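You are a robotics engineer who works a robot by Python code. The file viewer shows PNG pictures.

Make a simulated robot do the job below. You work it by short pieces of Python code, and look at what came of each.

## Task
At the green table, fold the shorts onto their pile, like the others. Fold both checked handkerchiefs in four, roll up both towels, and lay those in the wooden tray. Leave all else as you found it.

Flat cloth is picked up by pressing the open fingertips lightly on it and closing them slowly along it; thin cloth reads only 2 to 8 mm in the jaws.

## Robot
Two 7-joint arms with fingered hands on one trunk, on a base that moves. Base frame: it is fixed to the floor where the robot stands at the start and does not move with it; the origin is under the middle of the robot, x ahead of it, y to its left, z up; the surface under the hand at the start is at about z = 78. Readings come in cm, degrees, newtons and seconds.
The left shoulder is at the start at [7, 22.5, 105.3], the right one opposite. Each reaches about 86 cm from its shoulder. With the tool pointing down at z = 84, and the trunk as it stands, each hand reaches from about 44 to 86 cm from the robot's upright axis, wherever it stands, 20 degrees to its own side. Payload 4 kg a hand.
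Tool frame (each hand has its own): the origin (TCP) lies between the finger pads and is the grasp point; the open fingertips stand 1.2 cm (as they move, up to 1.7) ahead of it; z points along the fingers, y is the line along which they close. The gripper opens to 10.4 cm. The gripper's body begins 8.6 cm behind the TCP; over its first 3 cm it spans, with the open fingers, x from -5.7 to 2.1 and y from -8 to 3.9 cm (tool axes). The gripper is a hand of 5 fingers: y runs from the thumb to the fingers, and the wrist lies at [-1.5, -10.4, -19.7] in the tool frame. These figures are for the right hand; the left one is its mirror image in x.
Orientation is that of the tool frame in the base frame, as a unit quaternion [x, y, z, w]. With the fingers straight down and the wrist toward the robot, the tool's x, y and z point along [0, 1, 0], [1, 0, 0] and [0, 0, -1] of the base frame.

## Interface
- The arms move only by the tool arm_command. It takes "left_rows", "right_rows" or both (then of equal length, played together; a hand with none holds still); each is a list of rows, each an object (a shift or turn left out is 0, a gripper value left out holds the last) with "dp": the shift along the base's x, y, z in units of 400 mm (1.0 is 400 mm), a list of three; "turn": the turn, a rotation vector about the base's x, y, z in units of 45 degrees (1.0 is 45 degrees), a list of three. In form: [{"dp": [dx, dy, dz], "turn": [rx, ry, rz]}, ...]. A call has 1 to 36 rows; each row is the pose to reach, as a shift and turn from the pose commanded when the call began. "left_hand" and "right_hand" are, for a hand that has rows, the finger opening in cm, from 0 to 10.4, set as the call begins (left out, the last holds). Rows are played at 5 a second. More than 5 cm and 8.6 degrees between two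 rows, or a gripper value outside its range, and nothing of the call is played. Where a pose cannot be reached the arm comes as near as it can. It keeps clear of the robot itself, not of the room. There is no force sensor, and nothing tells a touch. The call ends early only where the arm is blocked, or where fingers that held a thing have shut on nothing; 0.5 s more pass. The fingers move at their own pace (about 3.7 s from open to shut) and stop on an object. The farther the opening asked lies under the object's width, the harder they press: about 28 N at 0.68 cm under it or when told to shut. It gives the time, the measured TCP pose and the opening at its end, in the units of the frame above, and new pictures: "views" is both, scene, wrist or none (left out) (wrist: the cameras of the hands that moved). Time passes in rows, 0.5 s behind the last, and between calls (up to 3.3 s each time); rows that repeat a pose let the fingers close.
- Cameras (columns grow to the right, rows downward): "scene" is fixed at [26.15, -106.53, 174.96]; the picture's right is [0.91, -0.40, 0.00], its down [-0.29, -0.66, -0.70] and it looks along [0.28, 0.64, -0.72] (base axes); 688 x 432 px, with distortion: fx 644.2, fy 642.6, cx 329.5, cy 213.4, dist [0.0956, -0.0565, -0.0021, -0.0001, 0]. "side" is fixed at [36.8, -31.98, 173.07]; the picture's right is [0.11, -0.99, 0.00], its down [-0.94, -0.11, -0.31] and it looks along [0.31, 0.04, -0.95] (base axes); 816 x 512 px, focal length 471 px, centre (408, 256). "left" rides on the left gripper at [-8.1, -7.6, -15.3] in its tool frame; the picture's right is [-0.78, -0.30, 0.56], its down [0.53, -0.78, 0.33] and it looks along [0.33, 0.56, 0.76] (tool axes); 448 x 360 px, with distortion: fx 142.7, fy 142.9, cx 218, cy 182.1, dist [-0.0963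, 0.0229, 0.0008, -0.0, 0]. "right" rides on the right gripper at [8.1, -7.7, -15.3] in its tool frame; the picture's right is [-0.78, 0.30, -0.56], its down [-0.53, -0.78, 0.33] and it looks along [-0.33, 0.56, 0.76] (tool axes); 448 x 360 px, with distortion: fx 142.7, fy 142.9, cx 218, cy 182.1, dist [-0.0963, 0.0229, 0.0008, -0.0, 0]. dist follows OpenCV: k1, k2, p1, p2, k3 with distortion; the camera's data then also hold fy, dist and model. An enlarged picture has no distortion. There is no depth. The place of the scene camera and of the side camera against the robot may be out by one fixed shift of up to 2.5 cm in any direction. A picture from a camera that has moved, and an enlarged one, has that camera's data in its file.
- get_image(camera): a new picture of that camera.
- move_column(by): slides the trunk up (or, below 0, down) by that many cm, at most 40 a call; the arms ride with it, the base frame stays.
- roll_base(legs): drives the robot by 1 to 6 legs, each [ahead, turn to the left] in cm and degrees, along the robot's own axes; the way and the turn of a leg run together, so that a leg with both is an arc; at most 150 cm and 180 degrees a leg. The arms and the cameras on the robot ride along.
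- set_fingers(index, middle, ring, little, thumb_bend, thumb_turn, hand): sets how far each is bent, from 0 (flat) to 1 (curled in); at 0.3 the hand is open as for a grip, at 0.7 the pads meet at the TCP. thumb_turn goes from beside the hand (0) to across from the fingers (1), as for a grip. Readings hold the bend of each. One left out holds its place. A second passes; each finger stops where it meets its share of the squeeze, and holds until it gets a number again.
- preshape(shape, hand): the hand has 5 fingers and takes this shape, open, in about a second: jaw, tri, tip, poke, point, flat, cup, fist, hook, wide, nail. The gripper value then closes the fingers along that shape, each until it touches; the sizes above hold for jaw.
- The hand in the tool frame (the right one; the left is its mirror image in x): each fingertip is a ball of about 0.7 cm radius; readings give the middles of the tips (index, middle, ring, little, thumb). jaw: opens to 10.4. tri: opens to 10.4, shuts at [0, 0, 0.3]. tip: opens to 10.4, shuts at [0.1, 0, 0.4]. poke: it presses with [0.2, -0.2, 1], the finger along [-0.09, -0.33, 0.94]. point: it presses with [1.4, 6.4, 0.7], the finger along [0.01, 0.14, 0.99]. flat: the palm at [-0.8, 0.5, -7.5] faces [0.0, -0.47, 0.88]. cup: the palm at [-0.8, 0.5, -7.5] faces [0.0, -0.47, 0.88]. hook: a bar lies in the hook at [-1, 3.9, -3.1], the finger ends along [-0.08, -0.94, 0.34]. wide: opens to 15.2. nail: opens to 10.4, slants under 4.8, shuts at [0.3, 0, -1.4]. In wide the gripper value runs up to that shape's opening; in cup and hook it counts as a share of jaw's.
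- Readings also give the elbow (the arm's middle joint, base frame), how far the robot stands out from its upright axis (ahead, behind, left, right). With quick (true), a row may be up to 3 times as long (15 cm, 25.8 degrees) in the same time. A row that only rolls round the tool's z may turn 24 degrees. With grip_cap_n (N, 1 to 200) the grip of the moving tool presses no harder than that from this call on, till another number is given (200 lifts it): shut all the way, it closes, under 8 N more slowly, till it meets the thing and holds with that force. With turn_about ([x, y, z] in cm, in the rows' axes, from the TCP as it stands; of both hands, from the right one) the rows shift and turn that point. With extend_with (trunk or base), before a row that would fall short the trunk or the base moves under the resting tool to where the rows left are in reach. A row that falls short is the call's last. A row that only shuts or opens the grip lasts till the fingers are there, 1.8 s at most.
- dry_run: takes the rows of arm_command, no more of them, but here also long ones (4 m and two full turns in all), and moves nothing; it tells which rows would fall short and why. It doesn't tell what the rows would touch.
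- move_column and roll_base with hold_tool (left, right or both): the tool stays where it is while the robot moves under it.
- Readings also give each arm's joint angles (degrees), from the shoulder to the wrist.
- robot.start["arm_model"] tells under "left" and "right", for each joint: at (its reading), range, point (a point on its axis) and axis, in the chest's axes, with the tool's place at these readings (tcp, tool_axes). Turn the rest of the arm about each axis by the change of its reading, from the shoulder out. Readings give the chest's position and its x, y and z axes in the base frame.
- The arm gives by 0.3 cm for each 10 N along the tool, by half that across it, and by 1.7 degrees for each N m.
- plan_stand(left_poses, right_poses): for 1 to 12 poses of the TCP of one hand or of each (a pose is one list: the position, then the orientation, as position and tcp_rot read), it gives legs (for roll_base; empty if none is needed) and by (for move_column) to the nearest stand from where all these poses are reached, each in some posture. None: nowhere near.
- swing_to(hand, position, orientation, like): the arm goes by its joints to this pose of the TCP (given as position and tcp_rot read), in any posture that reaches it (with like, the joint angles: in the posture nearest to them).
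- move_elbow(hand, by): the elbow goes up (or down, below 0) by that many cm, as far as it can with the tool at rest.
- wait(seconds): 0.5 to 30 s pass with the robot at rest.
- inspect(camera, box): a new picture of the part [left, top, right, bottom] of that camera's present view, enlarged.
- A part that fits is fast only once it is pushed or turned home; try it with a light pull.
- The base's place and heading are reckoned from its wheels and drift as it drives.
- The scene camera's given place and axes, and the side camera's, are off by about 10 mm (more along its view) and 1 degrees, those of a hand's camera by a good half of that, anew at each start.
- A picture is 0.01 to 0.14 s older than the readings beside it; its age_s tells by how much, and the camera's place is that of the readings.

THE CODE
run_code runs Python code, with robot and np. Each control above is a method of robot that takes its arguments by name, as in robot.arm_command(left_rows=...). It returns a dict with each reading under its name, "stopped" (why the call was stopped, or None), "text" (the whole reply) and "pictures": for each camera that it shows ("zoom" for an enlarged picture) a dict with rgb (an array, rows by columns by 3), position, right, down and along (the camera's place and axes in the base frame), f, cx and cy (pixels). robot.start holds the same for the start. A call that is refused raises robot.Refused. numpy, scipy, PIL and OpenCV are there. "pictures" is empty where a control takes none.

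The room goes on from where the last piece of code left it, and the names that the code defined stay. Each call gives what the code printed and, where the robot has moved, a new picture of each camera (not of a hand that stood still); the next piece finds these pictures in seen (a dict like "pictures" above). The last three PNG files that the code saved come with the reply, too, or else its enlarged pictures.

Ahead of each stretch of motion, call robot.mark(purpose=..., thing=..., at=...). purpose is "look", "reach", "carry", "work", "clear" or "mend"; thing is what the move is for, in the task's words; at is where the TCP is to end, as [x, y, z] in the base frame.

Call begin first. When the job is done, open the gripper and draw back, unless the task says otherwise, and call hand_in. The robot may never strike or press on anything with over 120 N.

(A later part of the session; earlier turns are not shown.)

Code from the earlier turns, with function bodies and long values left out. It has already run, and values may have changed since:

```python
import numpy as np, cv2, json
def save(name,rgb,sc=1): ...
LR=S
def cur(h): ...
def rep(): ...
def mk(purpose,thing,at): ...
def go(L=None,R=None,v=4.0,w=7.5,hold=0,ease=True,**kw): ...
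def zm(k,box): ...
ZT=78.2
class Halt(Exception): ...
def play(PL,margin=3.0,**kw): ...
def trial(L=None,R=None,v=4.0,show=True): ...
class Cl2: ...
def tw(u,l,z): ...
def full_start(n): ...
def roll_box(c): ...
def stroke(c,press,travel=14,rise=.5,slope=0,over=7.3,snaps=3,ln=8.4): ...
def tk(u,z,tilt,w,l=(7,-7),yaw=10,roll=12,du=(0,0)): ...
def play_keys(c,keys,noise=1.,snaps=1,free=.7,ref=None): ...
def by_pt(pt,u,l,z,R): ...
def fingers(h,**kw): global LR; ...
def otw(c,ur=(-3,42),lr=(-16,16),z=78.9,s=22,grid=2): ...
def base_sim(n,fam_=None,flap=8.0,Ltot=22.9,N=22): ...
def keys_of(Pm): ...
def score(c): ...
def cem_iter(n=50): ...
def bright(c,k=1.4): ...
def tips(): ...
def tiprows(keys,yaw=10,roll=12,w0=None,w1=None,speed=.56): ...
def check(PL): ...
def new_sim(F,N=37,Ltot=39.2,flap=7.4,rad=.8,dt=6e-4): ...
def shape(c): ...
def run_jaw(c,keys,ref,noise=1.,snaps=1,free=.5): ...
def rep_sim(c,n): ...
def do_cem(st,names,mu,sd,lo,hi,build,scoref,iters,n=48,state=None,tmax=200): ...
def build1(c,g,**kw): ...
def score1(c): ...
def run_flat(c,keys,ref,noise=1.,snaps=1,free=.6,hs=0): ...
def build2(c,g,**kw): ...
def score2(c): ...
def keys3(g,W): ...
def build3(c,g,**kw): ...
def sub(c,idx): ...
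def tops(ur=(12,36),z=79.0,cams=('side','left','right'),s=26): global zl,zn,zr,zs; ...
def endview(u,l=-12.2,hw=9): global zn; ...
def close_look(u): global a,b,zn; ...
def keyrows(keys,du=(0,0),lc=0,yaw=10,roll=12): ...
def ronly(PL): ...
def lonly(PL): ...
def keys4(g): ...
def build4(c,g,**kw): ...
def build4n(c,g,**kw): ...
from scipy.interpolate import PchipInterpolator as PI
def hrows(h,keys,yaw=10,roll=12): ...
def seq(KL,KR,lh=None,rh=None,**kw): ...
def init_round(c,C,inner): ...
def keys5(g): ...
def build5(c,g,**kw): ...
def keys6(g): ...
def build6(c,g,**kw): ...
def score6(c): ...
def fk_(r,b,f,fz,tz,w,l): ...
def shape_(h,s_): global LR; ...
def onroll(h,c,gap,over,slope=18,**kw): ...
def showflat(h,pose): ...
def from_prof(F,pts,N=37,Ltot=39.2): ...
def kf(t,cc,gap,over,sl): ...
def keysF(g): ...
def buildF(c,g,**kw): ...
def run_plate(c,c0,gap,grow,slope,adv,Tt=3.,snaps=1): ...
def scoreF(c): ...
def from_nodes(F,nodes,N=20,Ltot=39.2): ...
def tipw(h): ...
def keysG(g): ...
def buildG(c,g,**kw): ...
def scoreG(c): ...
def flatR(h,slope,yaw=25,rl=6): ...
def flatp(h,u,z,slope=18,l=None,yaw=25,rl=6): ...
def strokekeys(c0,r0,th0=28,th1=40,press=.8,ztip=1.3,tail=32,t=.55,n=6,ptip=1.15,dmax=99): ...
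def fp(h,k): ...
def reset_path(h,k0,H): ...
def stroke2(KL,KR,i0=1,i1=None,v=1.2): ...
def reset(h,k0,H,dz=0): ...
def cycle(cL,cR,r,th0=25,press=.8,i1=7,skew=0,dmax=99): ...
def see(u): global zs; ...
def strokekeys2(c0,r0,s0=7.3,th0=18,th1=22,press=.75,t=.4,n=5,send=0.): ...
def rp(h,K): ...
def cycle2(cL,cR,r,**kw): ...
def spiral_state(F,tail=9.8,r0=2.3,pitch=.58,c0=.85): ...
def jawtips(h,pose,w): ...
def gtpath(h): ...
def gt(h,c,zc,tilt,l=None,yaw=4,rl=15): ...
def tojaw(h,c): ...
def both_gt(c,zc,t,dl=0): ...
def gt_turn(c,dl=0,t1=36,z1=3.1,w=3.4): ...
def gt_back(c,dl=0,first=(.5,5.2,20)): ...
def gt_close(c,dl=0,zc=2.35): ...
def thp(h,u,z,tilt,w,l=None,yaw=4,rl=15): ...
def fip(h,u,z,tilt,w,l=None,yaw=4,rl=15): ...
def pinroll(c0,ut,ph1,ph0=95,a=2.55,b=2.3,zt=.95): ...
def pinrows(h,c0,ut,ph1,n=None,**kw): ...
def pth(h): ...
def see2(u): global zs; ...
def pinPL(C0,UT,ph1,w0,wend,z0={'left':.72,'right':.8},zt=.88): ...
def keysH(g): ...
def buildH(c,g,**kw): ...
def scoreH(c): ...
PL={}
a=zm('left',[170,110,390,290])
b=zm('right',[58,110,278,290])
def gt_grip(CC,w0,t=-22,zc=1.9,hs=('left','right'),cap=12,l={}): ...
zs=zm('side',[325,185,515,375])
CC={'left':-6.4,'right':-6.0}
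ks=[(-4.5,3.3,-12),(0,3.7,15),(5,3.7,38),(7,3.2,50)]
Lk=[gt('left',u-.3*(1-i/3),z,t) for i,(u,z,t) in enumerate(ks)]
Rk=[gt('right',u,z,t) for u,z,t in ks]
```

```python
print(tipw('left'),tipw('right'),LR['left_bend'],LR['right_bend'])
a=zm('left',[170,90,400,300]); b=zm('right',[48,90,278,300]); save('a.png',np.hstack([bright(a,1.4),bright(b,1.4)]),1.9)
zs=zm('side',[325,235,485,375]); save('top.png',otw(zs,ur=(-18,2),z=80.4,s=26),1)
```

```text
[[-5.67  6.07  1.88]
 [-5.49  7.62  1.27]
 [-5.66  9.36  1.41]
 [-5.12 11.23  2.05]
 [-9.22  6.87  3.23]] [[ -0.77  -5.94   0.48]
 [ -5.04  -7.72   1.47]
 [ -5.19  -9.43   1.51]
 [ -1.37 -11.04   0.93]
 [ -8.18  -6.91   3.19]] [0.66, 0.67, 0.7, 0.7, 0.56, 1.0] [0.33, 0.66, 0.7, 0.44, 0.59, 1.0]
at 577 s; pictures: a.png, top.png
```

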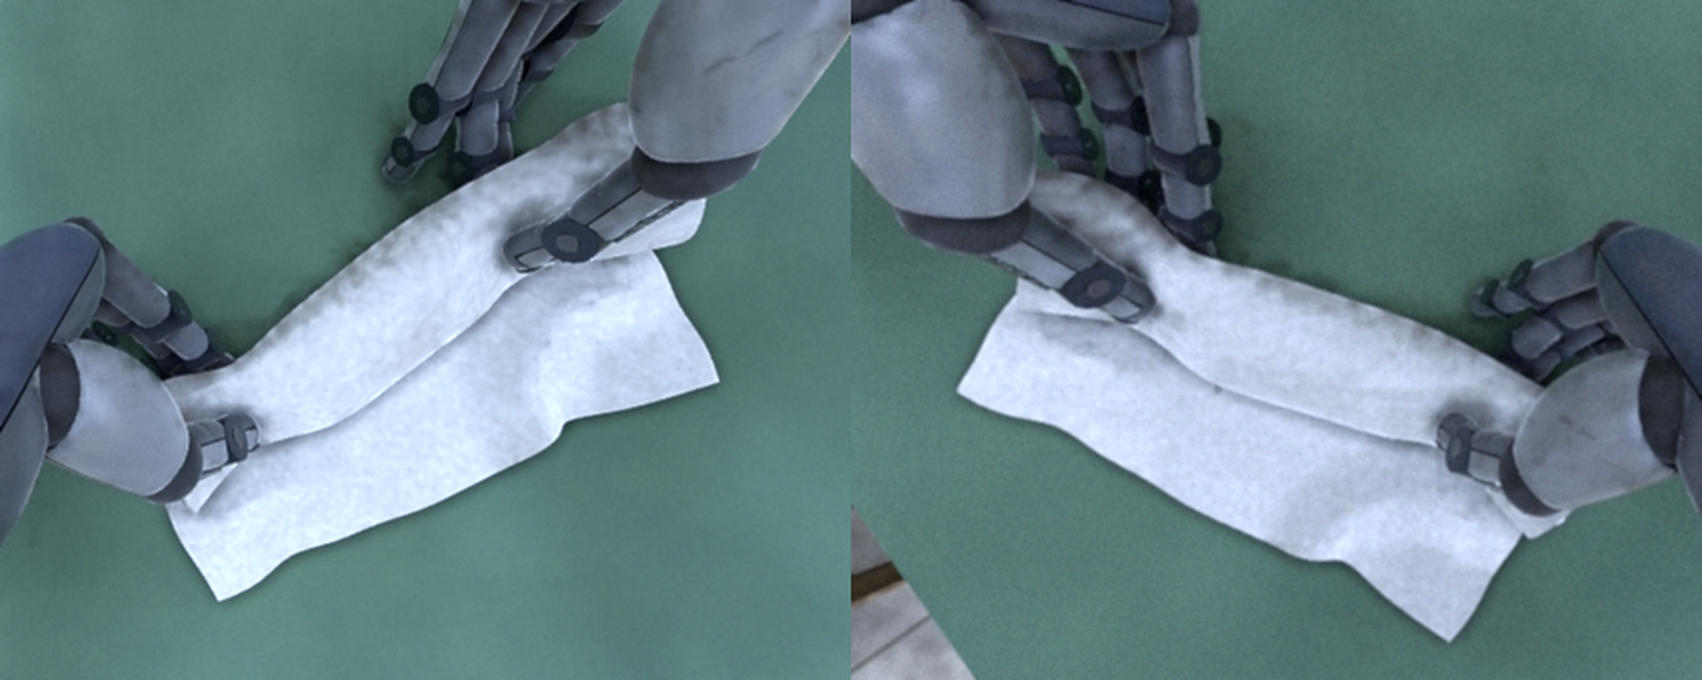

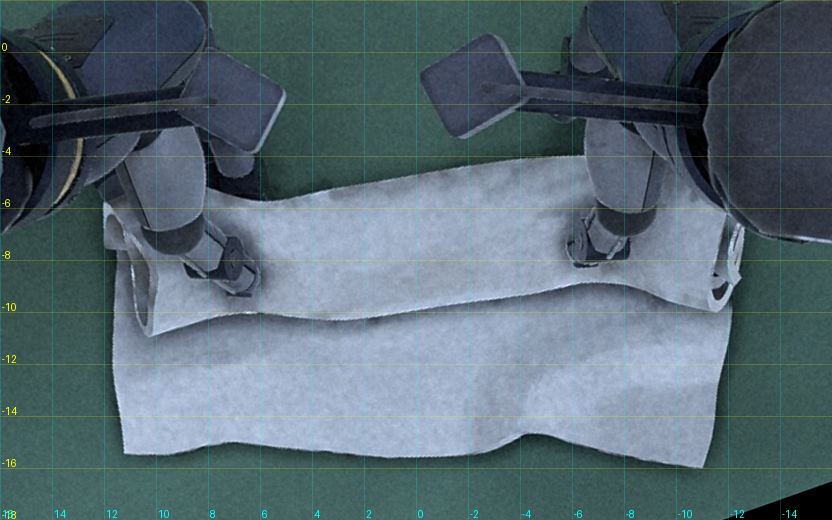

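```python
ks=[(-4.5,3.4,-13),(1,4.0,12),(7.5,4.1,35),(11,3.6,48)]
Lk=[gt('left',u+.5*(i/3)-.3*(1-i/3),z,t) for i,(u,z,t) in enumerate(ks)]; Rk=[gt('right',u,z,t) for u,z,t in ks]
mk('work','roll up the white towel',Rk[-1][0])
trial(Lk,Rk,v=2)
go(L=Lk,R=Rk,v=2,w=6,margin=2)
rep(); print(tipw('left'),tipw('right')); endview(9); zs=zm('side',[345,145,555,345]); save('top.png',otw(zs,ur=(-2,18),z=80,s=24),1)
a=zm('left',[170,90,400,300]); b=zm('right',[48,90,278,300]); save('a.png',np.hstack([bright(a,1.4),bright(b,1.4)]),1.7)
```

```text
11 rows: every row is in reach
    left [ 43.  33. -92.  90. -56. -54. 125.] [ 33.  42. 101.] (np.float64(3.5), 'fore/pile', 10)
    right [ 45.  34. -96.  92. -54. -59. 125.] [ 68. -28. 102.] (np.float64(3.9), 'wrist/green', 10)
left [75.73 26.68 82.03] ytr [10.9 47.8 -7.3] err [-0.01 -0.03 -0.02] w 0.0 q [ 43.  34. -93.  91. -56. -54. 125.] elb [ 33.  42. 102.]
right [81.05 14.14 81.82] ytr [39.3 48.4  7.3] err [ 0.03 -0.07 -0.23] w 3.78 q [ 45.  34. -97.  92. -54. -59. 126.] elb [ 68. -28. 102.]
stand [ 26.18  -4.71  26.25 122.64] t 580.0 stopped: None
[[11.92  6.21  3.98]
 [12.36  7.67  3.69]
 [12.13  9.39  3.53]
 [11.61 11.12  4.13]
 [10.22  6.53  2.15]] [[ 14.07  -5.79   6.44]
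 [ 12.43  -7.68   3.89]
 [ 13.13  -9.44   5.06]
 [ 13.6  -10.9    6.76]
 [  9.83  -6.57   2.58]]
at 580 s; pictures: scene, right, left, side, pr.png, top.png, a.png
```

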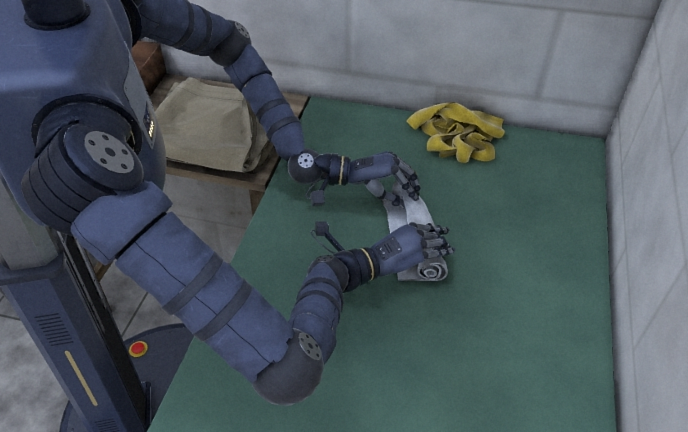

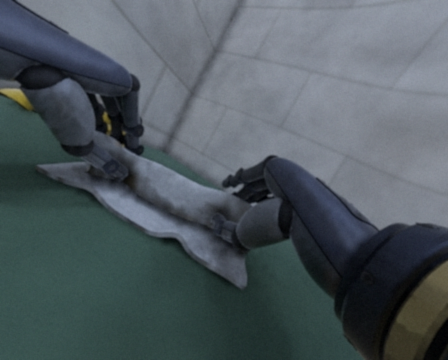

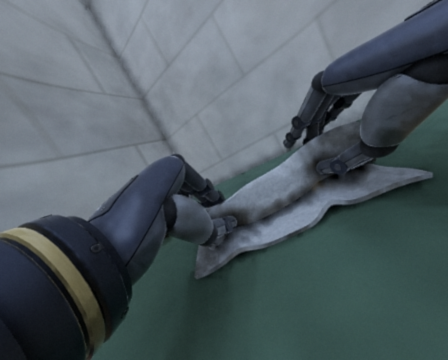

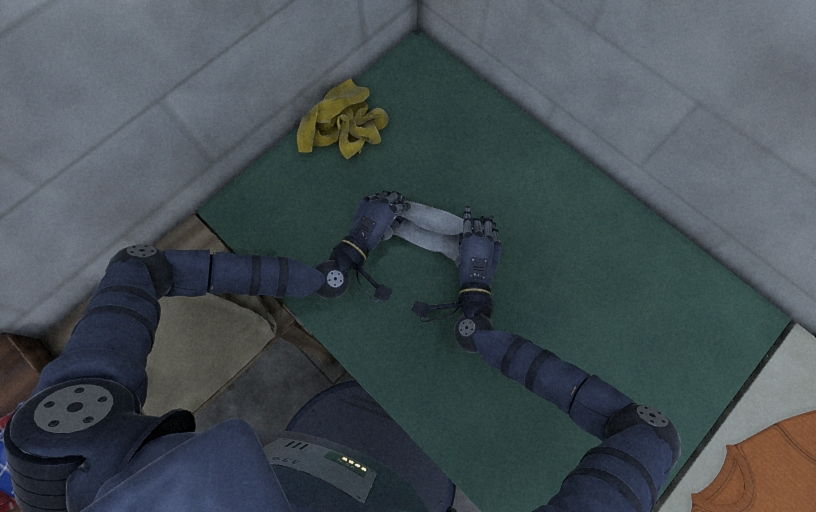

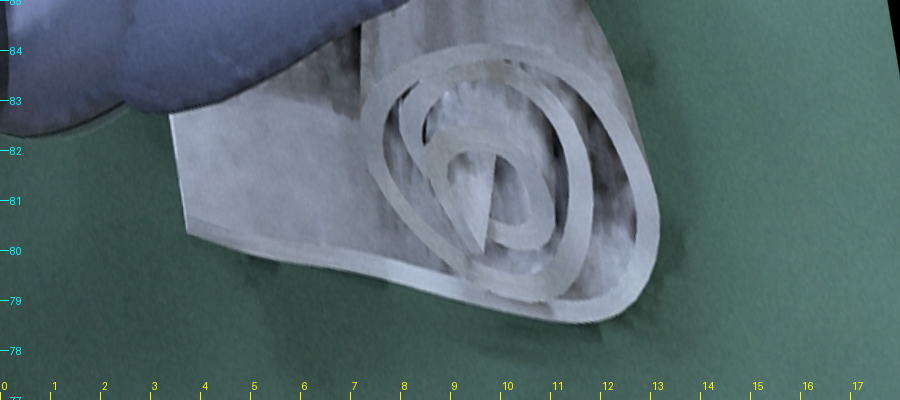

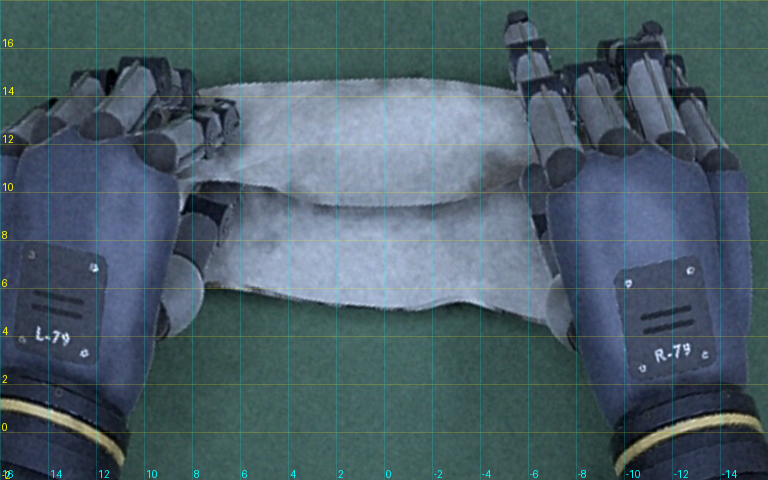

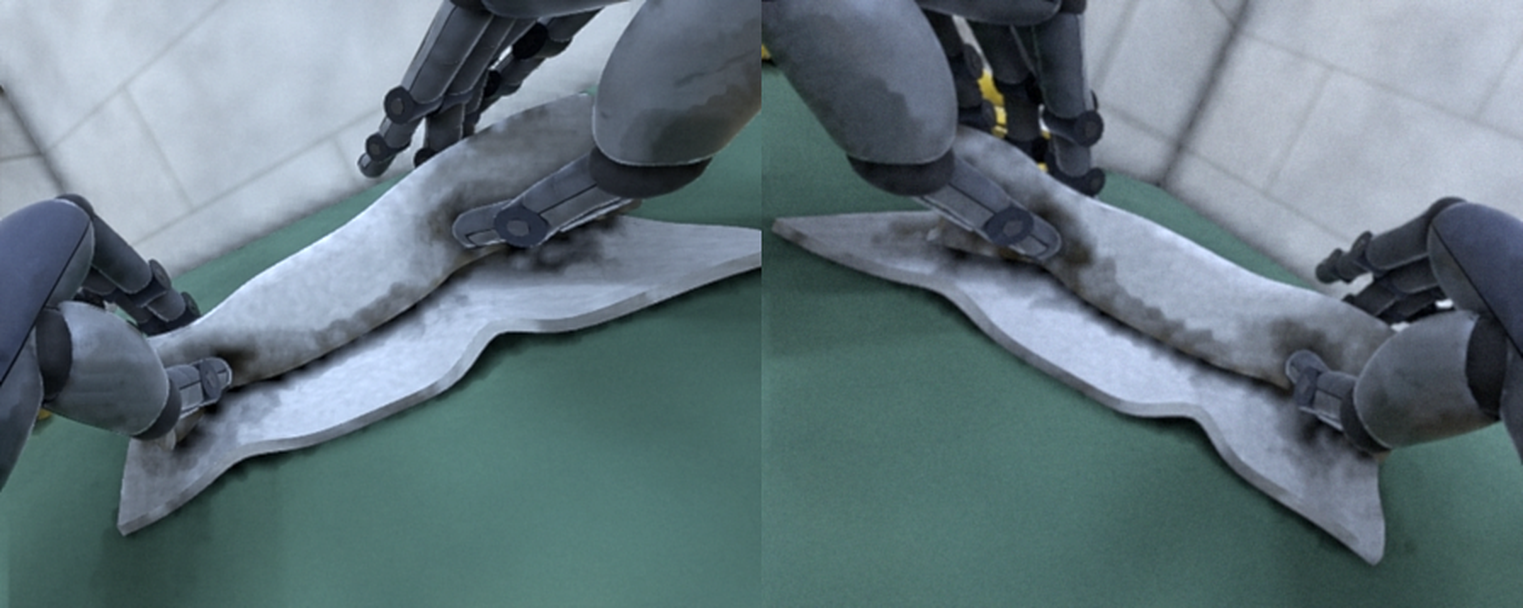

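```python
PL={}
for h,du in (('left',.5),('right',0)):
    PL[h]=[gt(h,11+du,z,t) for z,t in ((3.35,49),(3.0,50))]
play(PL,margin=1.5)
for h,du in (('left',.5),('right',0)):
    PL[h]=[gt(h,du+np.interp(r,[0,4,8,12],[11,10.8,11.1,11.3]),np.interp(r,[0,4,8,12],[3.0,3.5,4.0,3.9]),np.interp(r,[0,4,8,12],[50,41,22,0])) for r in range(1,13)]
mk('clear','white towel roll',PL['right'][-1][0])
play(PL,lh=9,rh=9,margin=1.5)
rep(); endview(9); zs=zm('side',[345,145,555,345]); save('top.png',otw(zs,ur=(-2,18),z=80,s=24),1)
a=zm('left',[170,90,400,300]); b=zm('right',[48,90,278,300]); save('a.png',np.hstack([bright(a,1.4),bright(b,1.4)]),1.7)
```

```text
left [76.19 26.97 82.37] ytr [ 21.1  -0.2 -14.9] err [-0.05  0.02 -0.05] w 9.22 q [  71.   32. -101.   90.   37.  -42.   84.] elb [ 40.  45. 113.]
right [81.57 14.36 82.23] ytr [29.1 -0.  15.2] err [ 0.06 -0.09 -0.19] w 9.36 q [  70.   34. -102.   92.   34.  -44.   88.] elb [ 74. -25. 113.]
stand [ 26.16  -4.71  26.25 122.7 ] t 583.9 stopped: None
at 584 s; pictures: scene, right, left, side, pr.png, top.png, a.png
```

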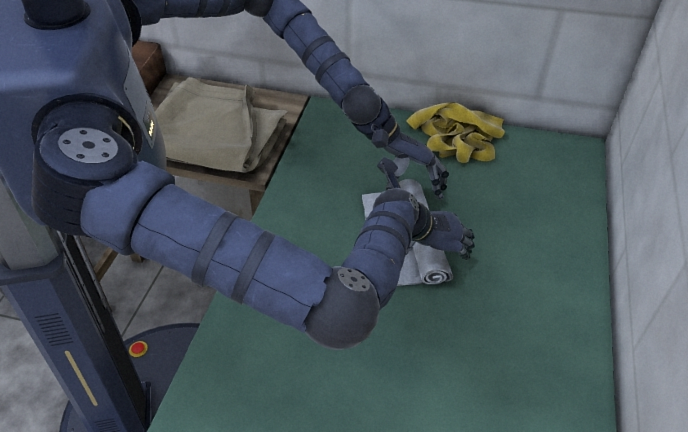

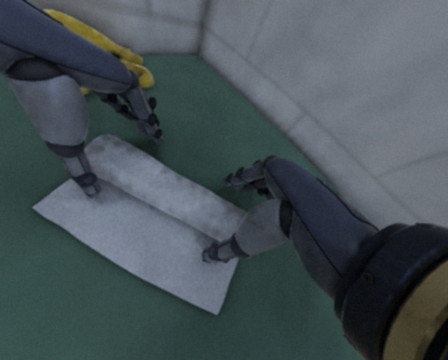

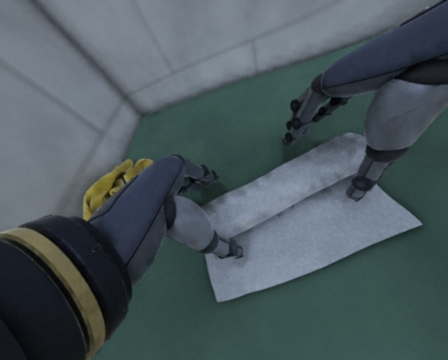

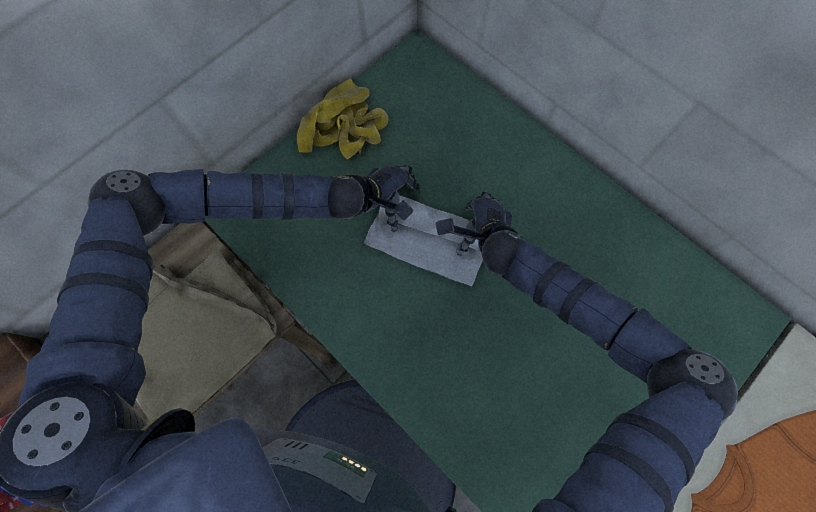

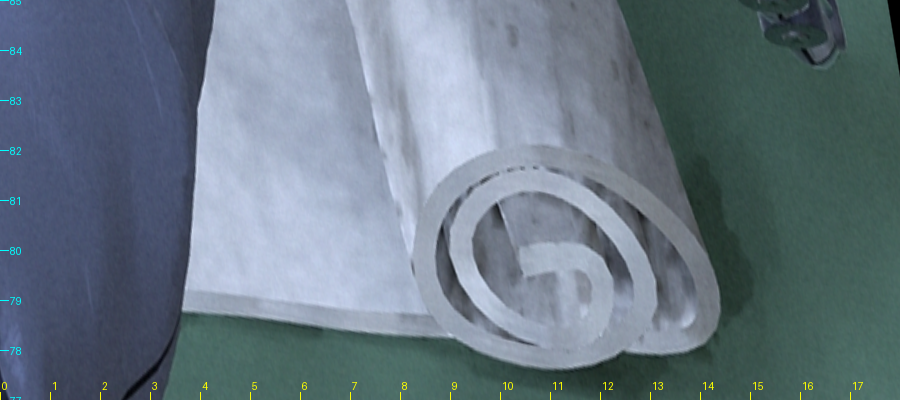

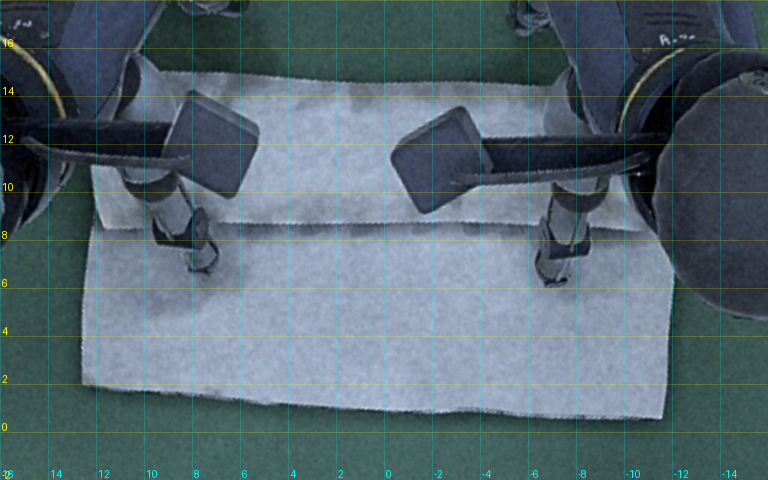

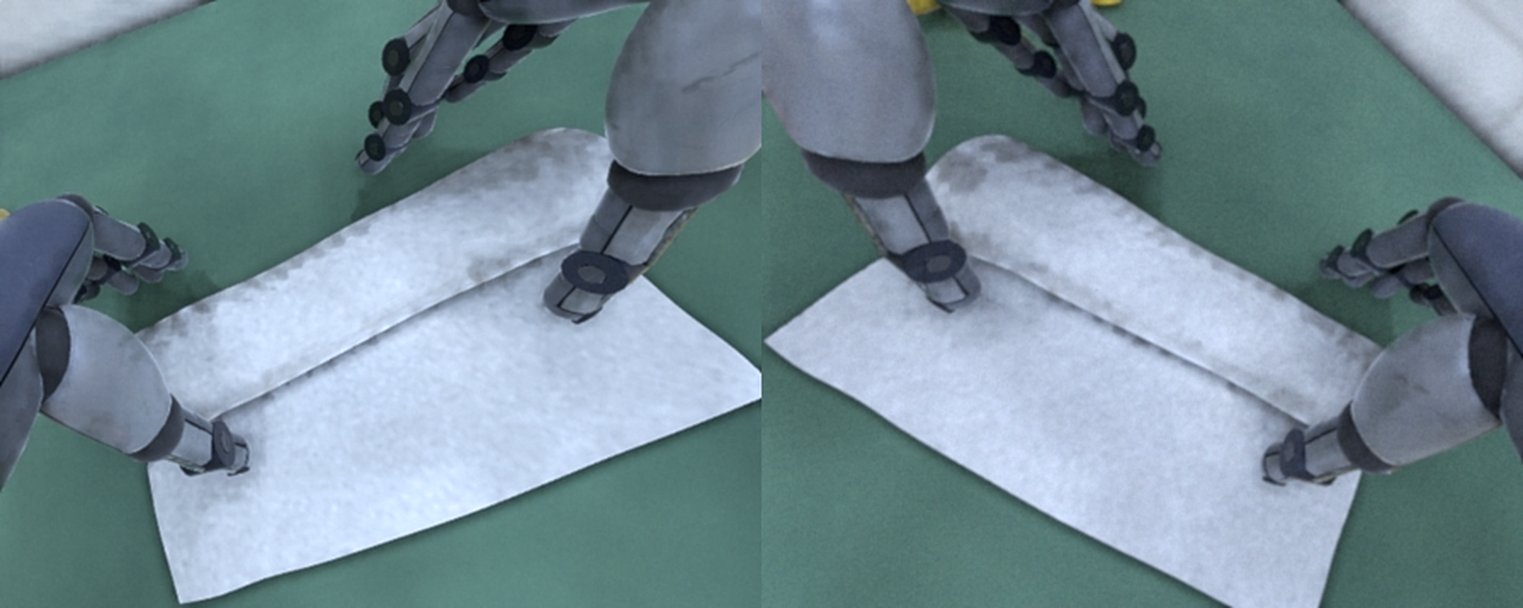

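```python
mk('mend','white towel roll',gt('right',8.4,1.5,0)[0])
shape_('left','wide'); shape_('right','wide')
PL={h:[gt(h,np.interp(r,[0,6],[11.3+du,9.0+du]),3.9,0) for r in range(1,7)] for h,du in (('left',.7),('right',0))}
play(PL,lh=15.2,rh=15.2,grip_cap_n=200)
rep(); print(LR['left_fingertips'],LR['right_fingertips'],LR['right_bend']); print(tipw('left'),tipw('right'))
tops((-3,19),78.7,s=20)
```

```text
left [74.38 26.12 82.34] ytr [ 21.1  -0.2 -14.9] err [ 0.04  0.06 -0.08] w 15.19 q [  70.   34. -102.   95.   33.  -44.   87.] elb [ 39.  45. 113.]
right [79.39 13.44 82.3 ] ytr [29.1 -0.  15.2] err [-0.05 -0.04 -0.12] w 15.19 q [  70.   36. -102.   98.   30.  -47.   92.] elb [ 74. -26. 113.]
stand [ 26.2   -4.69  26.25 122.63] t 588.2 stopped: None
[[-0.58, 8.22, -1.45], [1.19, 8.32, -1.35], [2.84, 8.33, -1.61], [4.43, 7.7, -3.67], [-0.1, -8.35, -1.53]] [[0.6, 8.26, -1.44], [-1.07, 8.31, -1.3], [-2.71, 8.26, -1.75], [-4.69, 7.78, -3.78], [-0.05, -8.38, -1.49]] [0.14, 0.16, 0.13, 0.0, 0.0, 1.0]
[[18.01  6.06  5.66]
 [18.23  7.74  5.11]
 [18.35  9.39  4.94]
 [17.87 11.5   6.52]
 [ 1.52  7.69  5.67]] [[ 17.22  -6.01   5.65]
 [ 17.38  -7.58   5.07]
 [ 17.45  -9.28   5.08]
 [ 17.15 -11.75   6.52]
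 [  0.67  -7.82   5.53]]
at 588 s; pictures: scene, right, left, side, top.png
```

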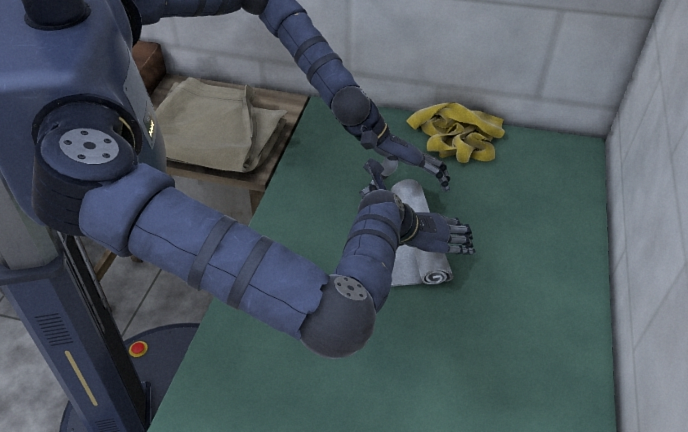

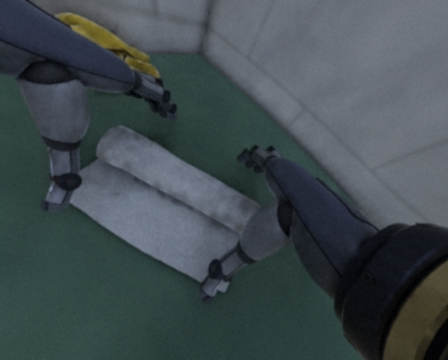

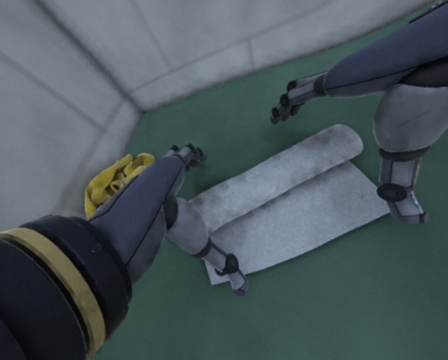

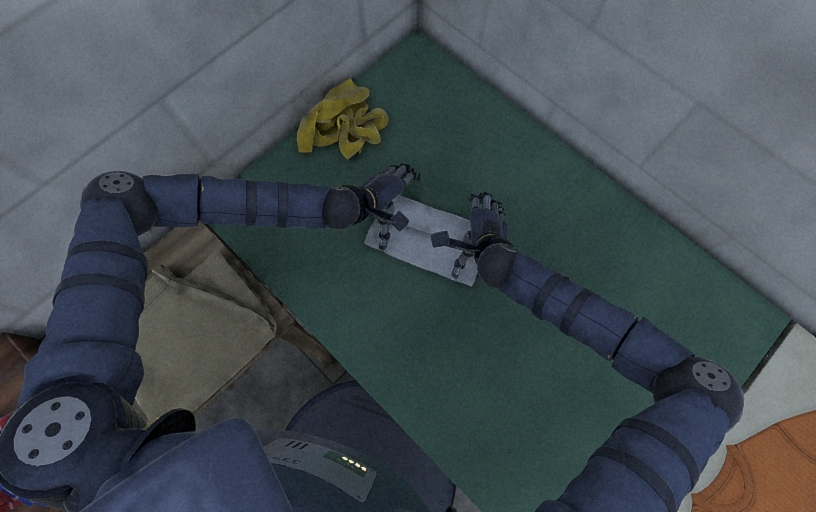

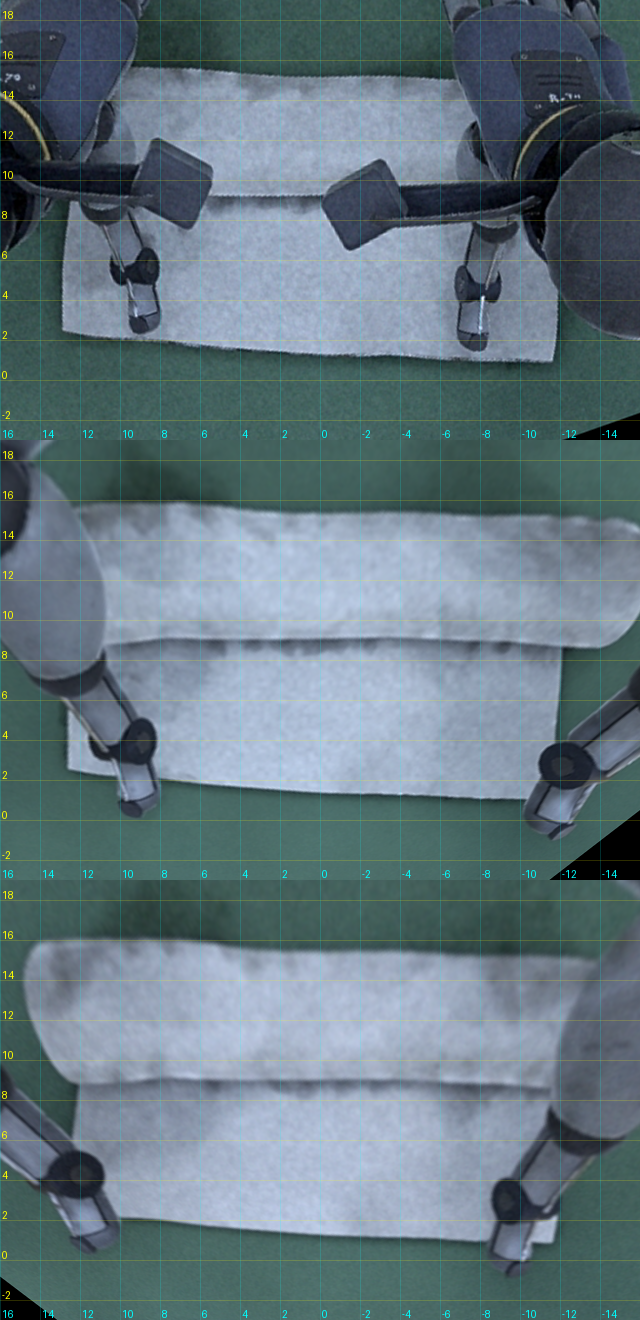

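```python
shape_('left','jaw'); shape_('right','jaw')
def ft(h,fu,fz,tz,w):
    "jaw by middle fingertip (u, height), thumb height and opening"
    sg=1 if h=='right' else -1; t=np.degrees(np.arcsin((fz+.42-tz)/(w+1.5))); R=gt(h,0,0,t)[1]
    return (tw(fu,-sg*7.4,ZT+fz)-R@np.array([-1.1*sg,.72+w/2,.4]),R)
ks=[(15.6,2.6,3.2),(15.4,1.25,2.2),(14.4,1.7,2.2),(13.2,2.6,2.2),(12.3,3.2,2.2)]
Lk=[ft('left',u+.45,z,tz,10.4) for u,z,tz in ks]; Rk=[ft('right',u,z,tz,10.4) for u,z,tz in ks]
mk('work','roll up the white towel',Rk[-1][0])
go(L=Lk,R=Rk,v=[1,1,.7,.7,.7],w=5)
rep(); print(tipw('left'),tipw('right')); endview(9); tops((-3,19),78.7,cams=('side','left'),s=22)
```

```text
left [71.55 24.89 81.33] ytr [ 19.3   7.1 -14.4] err [-0.02  0.03 -0.02] w 9.65 q [ 62.  38. -99. 103.  14. -49.  96.] elb [ 36.  46. 110.]
right [77.   12.19 81.26] ytr [30.9  7.1 14.4] err [ 0.04 -0.05 -0.09] w 9.65 q [  63.   38. -101.  105.   12.  -51.  100.] elb [ 72. -28. 110.]
stand [ 26.21  -4.68  26.25 122.61] t 592.3 stopped: None
[[12.49  5.88  3.73]
 [12.71  7.46  3.15]
 [12.93  9.2   3.19]
 [12.25 10.98  4.32]
 [ 0.82  7.28  2.22]] [[ 12.16  -5.74   3.62]
 [ 12.28  -7.38   3.11]
 [ 12.5   -9.05   3.09]
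 [ 12.06 -11.09   4.39]
 [  0.34  -7.34   2.12]]
at 593 s; pictures: scene, right, left, side, pr.png, top.png
```

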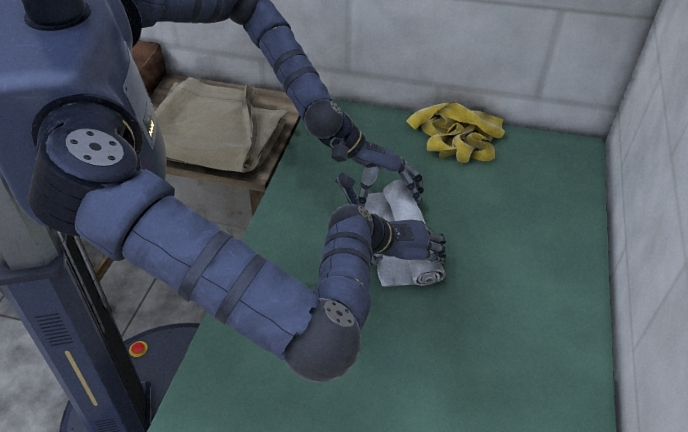

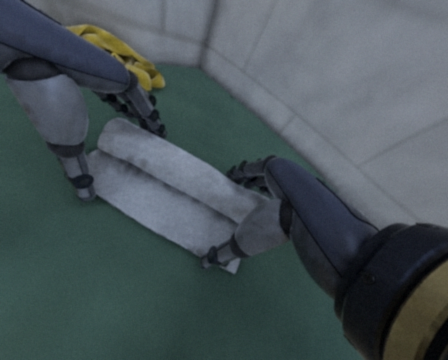

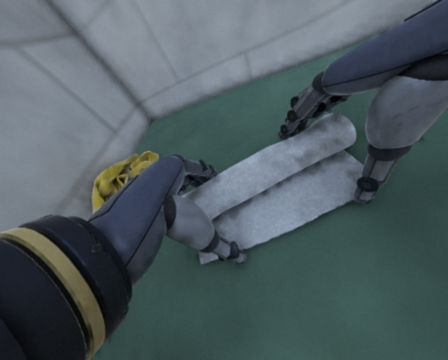

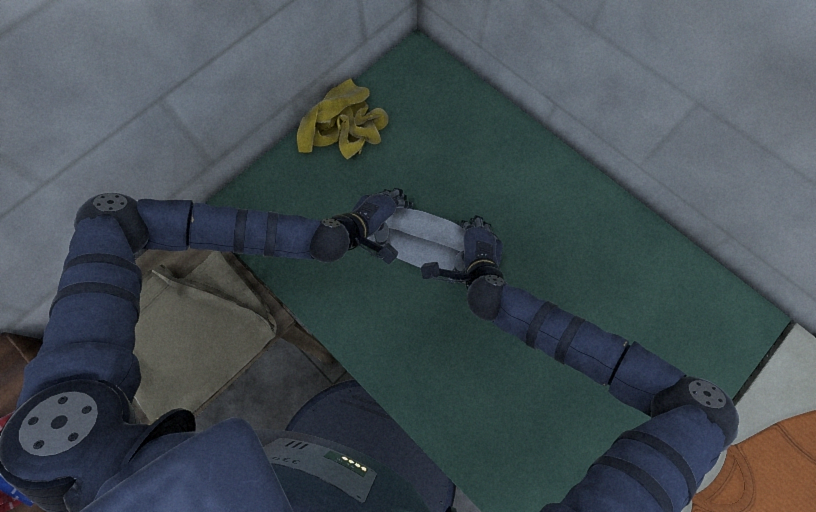

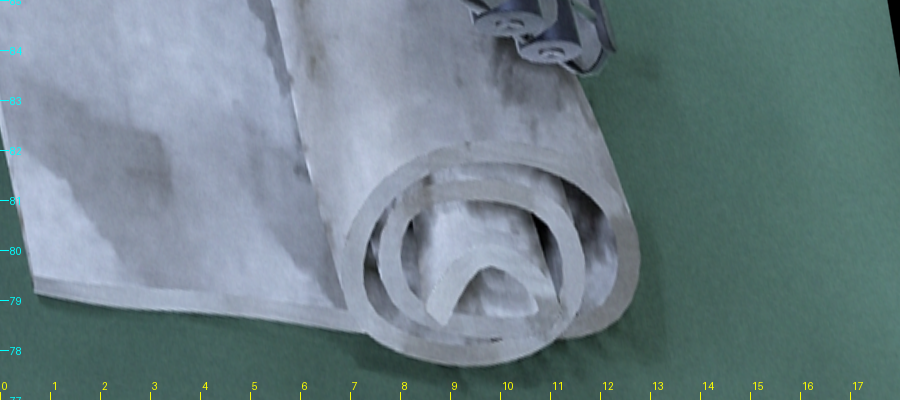

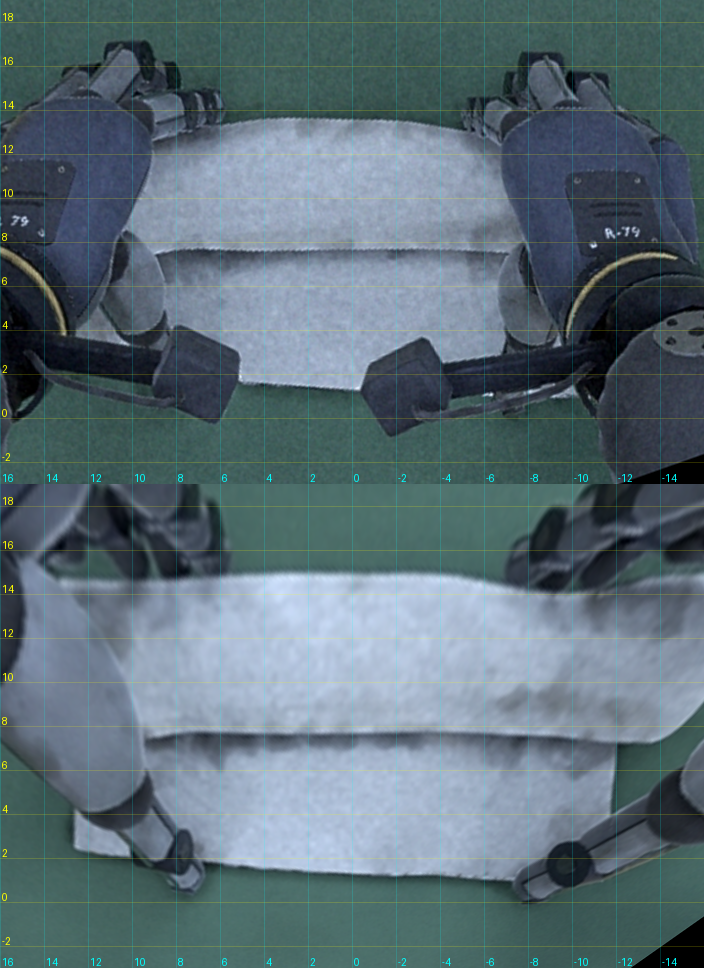

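```python
def stoprows(h,ut,path,w0,zt=.8):
    "thumb fixed at (ut,zt); the middle fingertip runs along path as the jaw closes"
    P=np.array(path,float); s=np.linspace(0,len(P)-1,80); fu=PI(np.arange(len(P)),P[:,0])(s); fz=PI(np.arange(len(P)),P[:,1])(s)
    w=np.hypot(fu-ut,fz+.42-zt)-1.5; t=np.degrees(np.arctan2(fz+.42-zt,fu-ut)); return w,t
def stop_pass(UT,paths,w0,wend=None,zt=.8):
    WT={h:stoprows(h,UT[h],paths[h],w0,zt) for h in UT}; wend=wend or np.mean([WT[h][0][-1] for h in UT]); n=int(np.ceil((w0-wend)/.56)); PL={}
    for h in UT:
        w,t=WT[h]; ws=np.maximum(w0-.56*np.arange(1,n+1),wend); PL[h]=[thp(h,UT[h],zt,np.interp(x,w[::-1],t[::-1]),x,l=7.1 if h=='left' else -7.1) for x in ws]; print(h,w[[0,-1]].round(1),t[[0,-1]].round())
    check(PL); play(PL,lh=float(wend),rh=float(wend),margin=2)
UT={'left':1.05,'right':.45}
go(L=[thp('left',UT['left'],.8,13.5,10.4,l=7.2)],R=[thp('right',UT['right'],.8,13.3,10.4,l=-7.2)],v=.6)
print(tipw('left')[[1,4]],tipw('right')[[1,4]])
pth={'right':[(12.3,3.15),(10.8,4.0),(8.6,4.55),(7.1,4.55)]}; pth['left']=[(u+.55,z) for u,z in pth['right']]
stop_pass(UT,pth,10.4)
rep(); print(tipw('left'),tipw('right')); endview(7); tops((-3,14),78.7,cams=('side','left'),s=22)
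```

```text
[[12.76  7.45  3.09]
 [ 1.05  7.31  0.8 ]] [[12.1  -7.36  3.06]
 [ 0.35 -7.33  0.72]]
left [10.6  6.3] [13. 32.]
right [10.7  6.3] [13. 32.]
left step 0.5 cm 3.9 deg [ 46.  39. -98. 107. -34. -58. 114.] [ 31.  44. 104.] (np.float64(5.5), 'wrist/pile', 7)
right step 0.5 cm 4.3 deg [  47.   40. -100.  109.  -34.  -63.  115.] [ 68. -31. 104.] (np.float64(8.6), 'wrist/green', 7)
left [69.27 23.85 81.28] ytr [ 13.7  32.5 -10.4] err [-0.03  0.02 -0.04] w 3.2 q [ 47.  39. -98. 107. -34. -58. 113.] elb [ 31.  44. 104.]
right [74.6  11.05 81.2 ] ytr [36.6 32.7 10.6] err [ 0.02 -0.04 -0.11] w 3.17 q [  47.   40. -100.  109.  -34.  -62.  115.] elb [ 68. -31. 104.]
stand [ 26.18  -4.69  26.25 122.59] t 598.1 stopped: None
[[ 6.14  6.1   4.15]
 [ 6.54  7.77  3.82]
 [ 6.41  9.35  3.53]
 [ 6.2  11.24  4.38]
 [ 2.61  6.94  1.87]] [[  5.55  -6.13   3.93]
 [  6.24  -7.61   3.84]
 [  5.86  -9.37   3.46]
 [  5.63 -11.26   4.27]
 [  2.    -6.99   1.73]]
at 598 s; pictures: scene, right, left, side, pr.png, top.png
```

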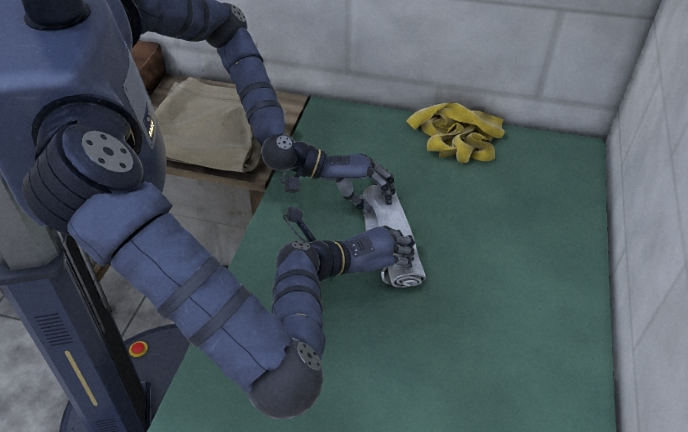

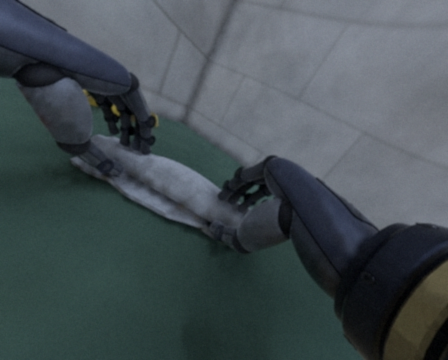

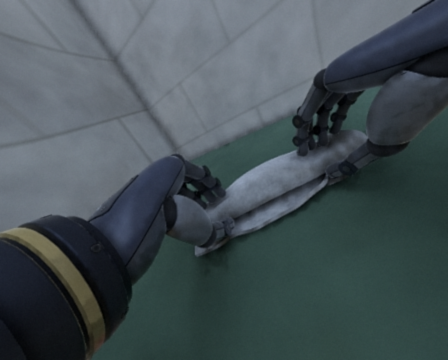

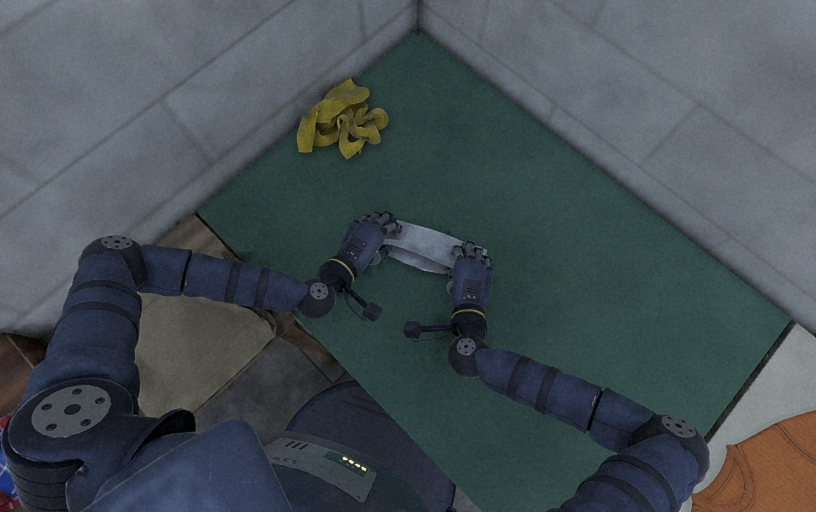

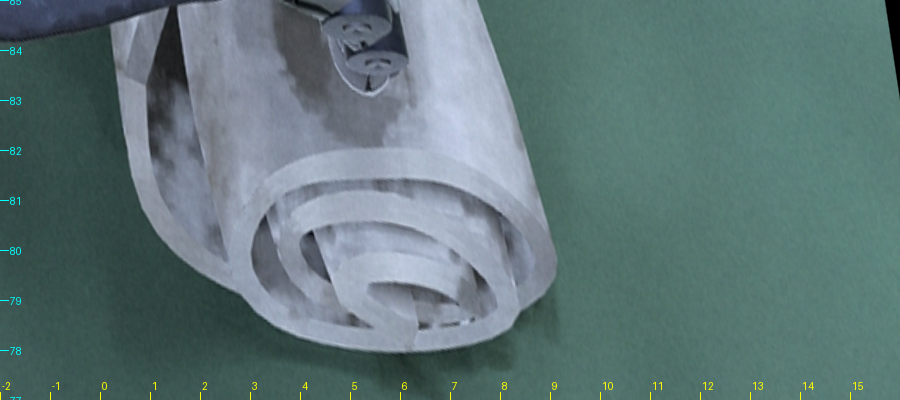

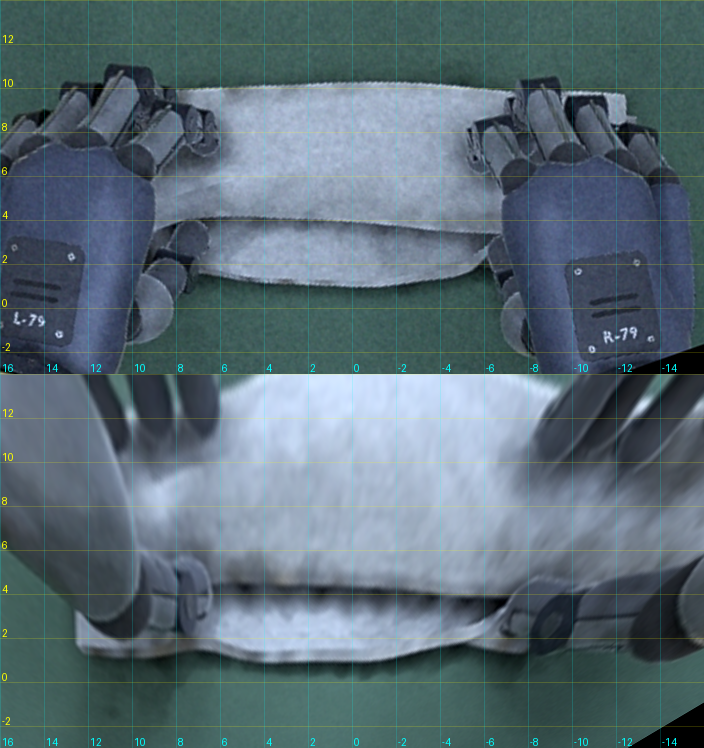

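```python
pL,RL=cur('left'); pR,RR=cur('right')
mk('carry','white towel roll',pR+[0,0,3])
go(L=[(pL+[0,0,3],RL)],R=[(pR+[0,0,3],RR)],v=.6)
rep(); print(tipw('left'),tipw('right')); endview(6)
a=zm('left',[170,90,400,300]); b=zm('right',[48,90,278,300]); save('a.png',np.hstack([bright(a,1.4),bright(b,1.4)]),1.7)
zs=zm('side',[345,175,525,335]); save('top.png',otw(zs,ur=(-4,14),z=83,s=24),1)
```

```text
left [69.26 23.9  84.28] ytr [ 13.7  32.4 -10.4] err [-0.03  0.06 -0.04] w 5.8 q [ 49.  41. -96. 112. -29. -60. 109.] elb [ 31.  45. 105.]
right [74.55 10.99 84.22] ytr [36.6 32.7 10.6] err [-0.03 -0.1  -0.09] w 6.23 q [ 49.  42. -99. 114. -30. -64. 111.] elb [ 69. -32. 105.]
stand [ 26.18  -4.69  26.25 122.58] t 600.0 stopped: None
[[ 7.56  6.07  7.68]
 [ 7.88  7.67  7.66]
 [ 7.78  9.33  7.44]
 [ 7.83 11.13  8.44]
 [ 1.05  7.22  3.75]] [[  6.93  -6.02   7.86]
 [  7.29  -7.61   7.54]
 [  7.47  -9.29   7.62]
 [  7.35 -11.03   8.4 ]
 [  0.41  -7.15   3.75]]
at 600 s; pictures: scene, right, left, side, pr.png, a.png, top.png
```

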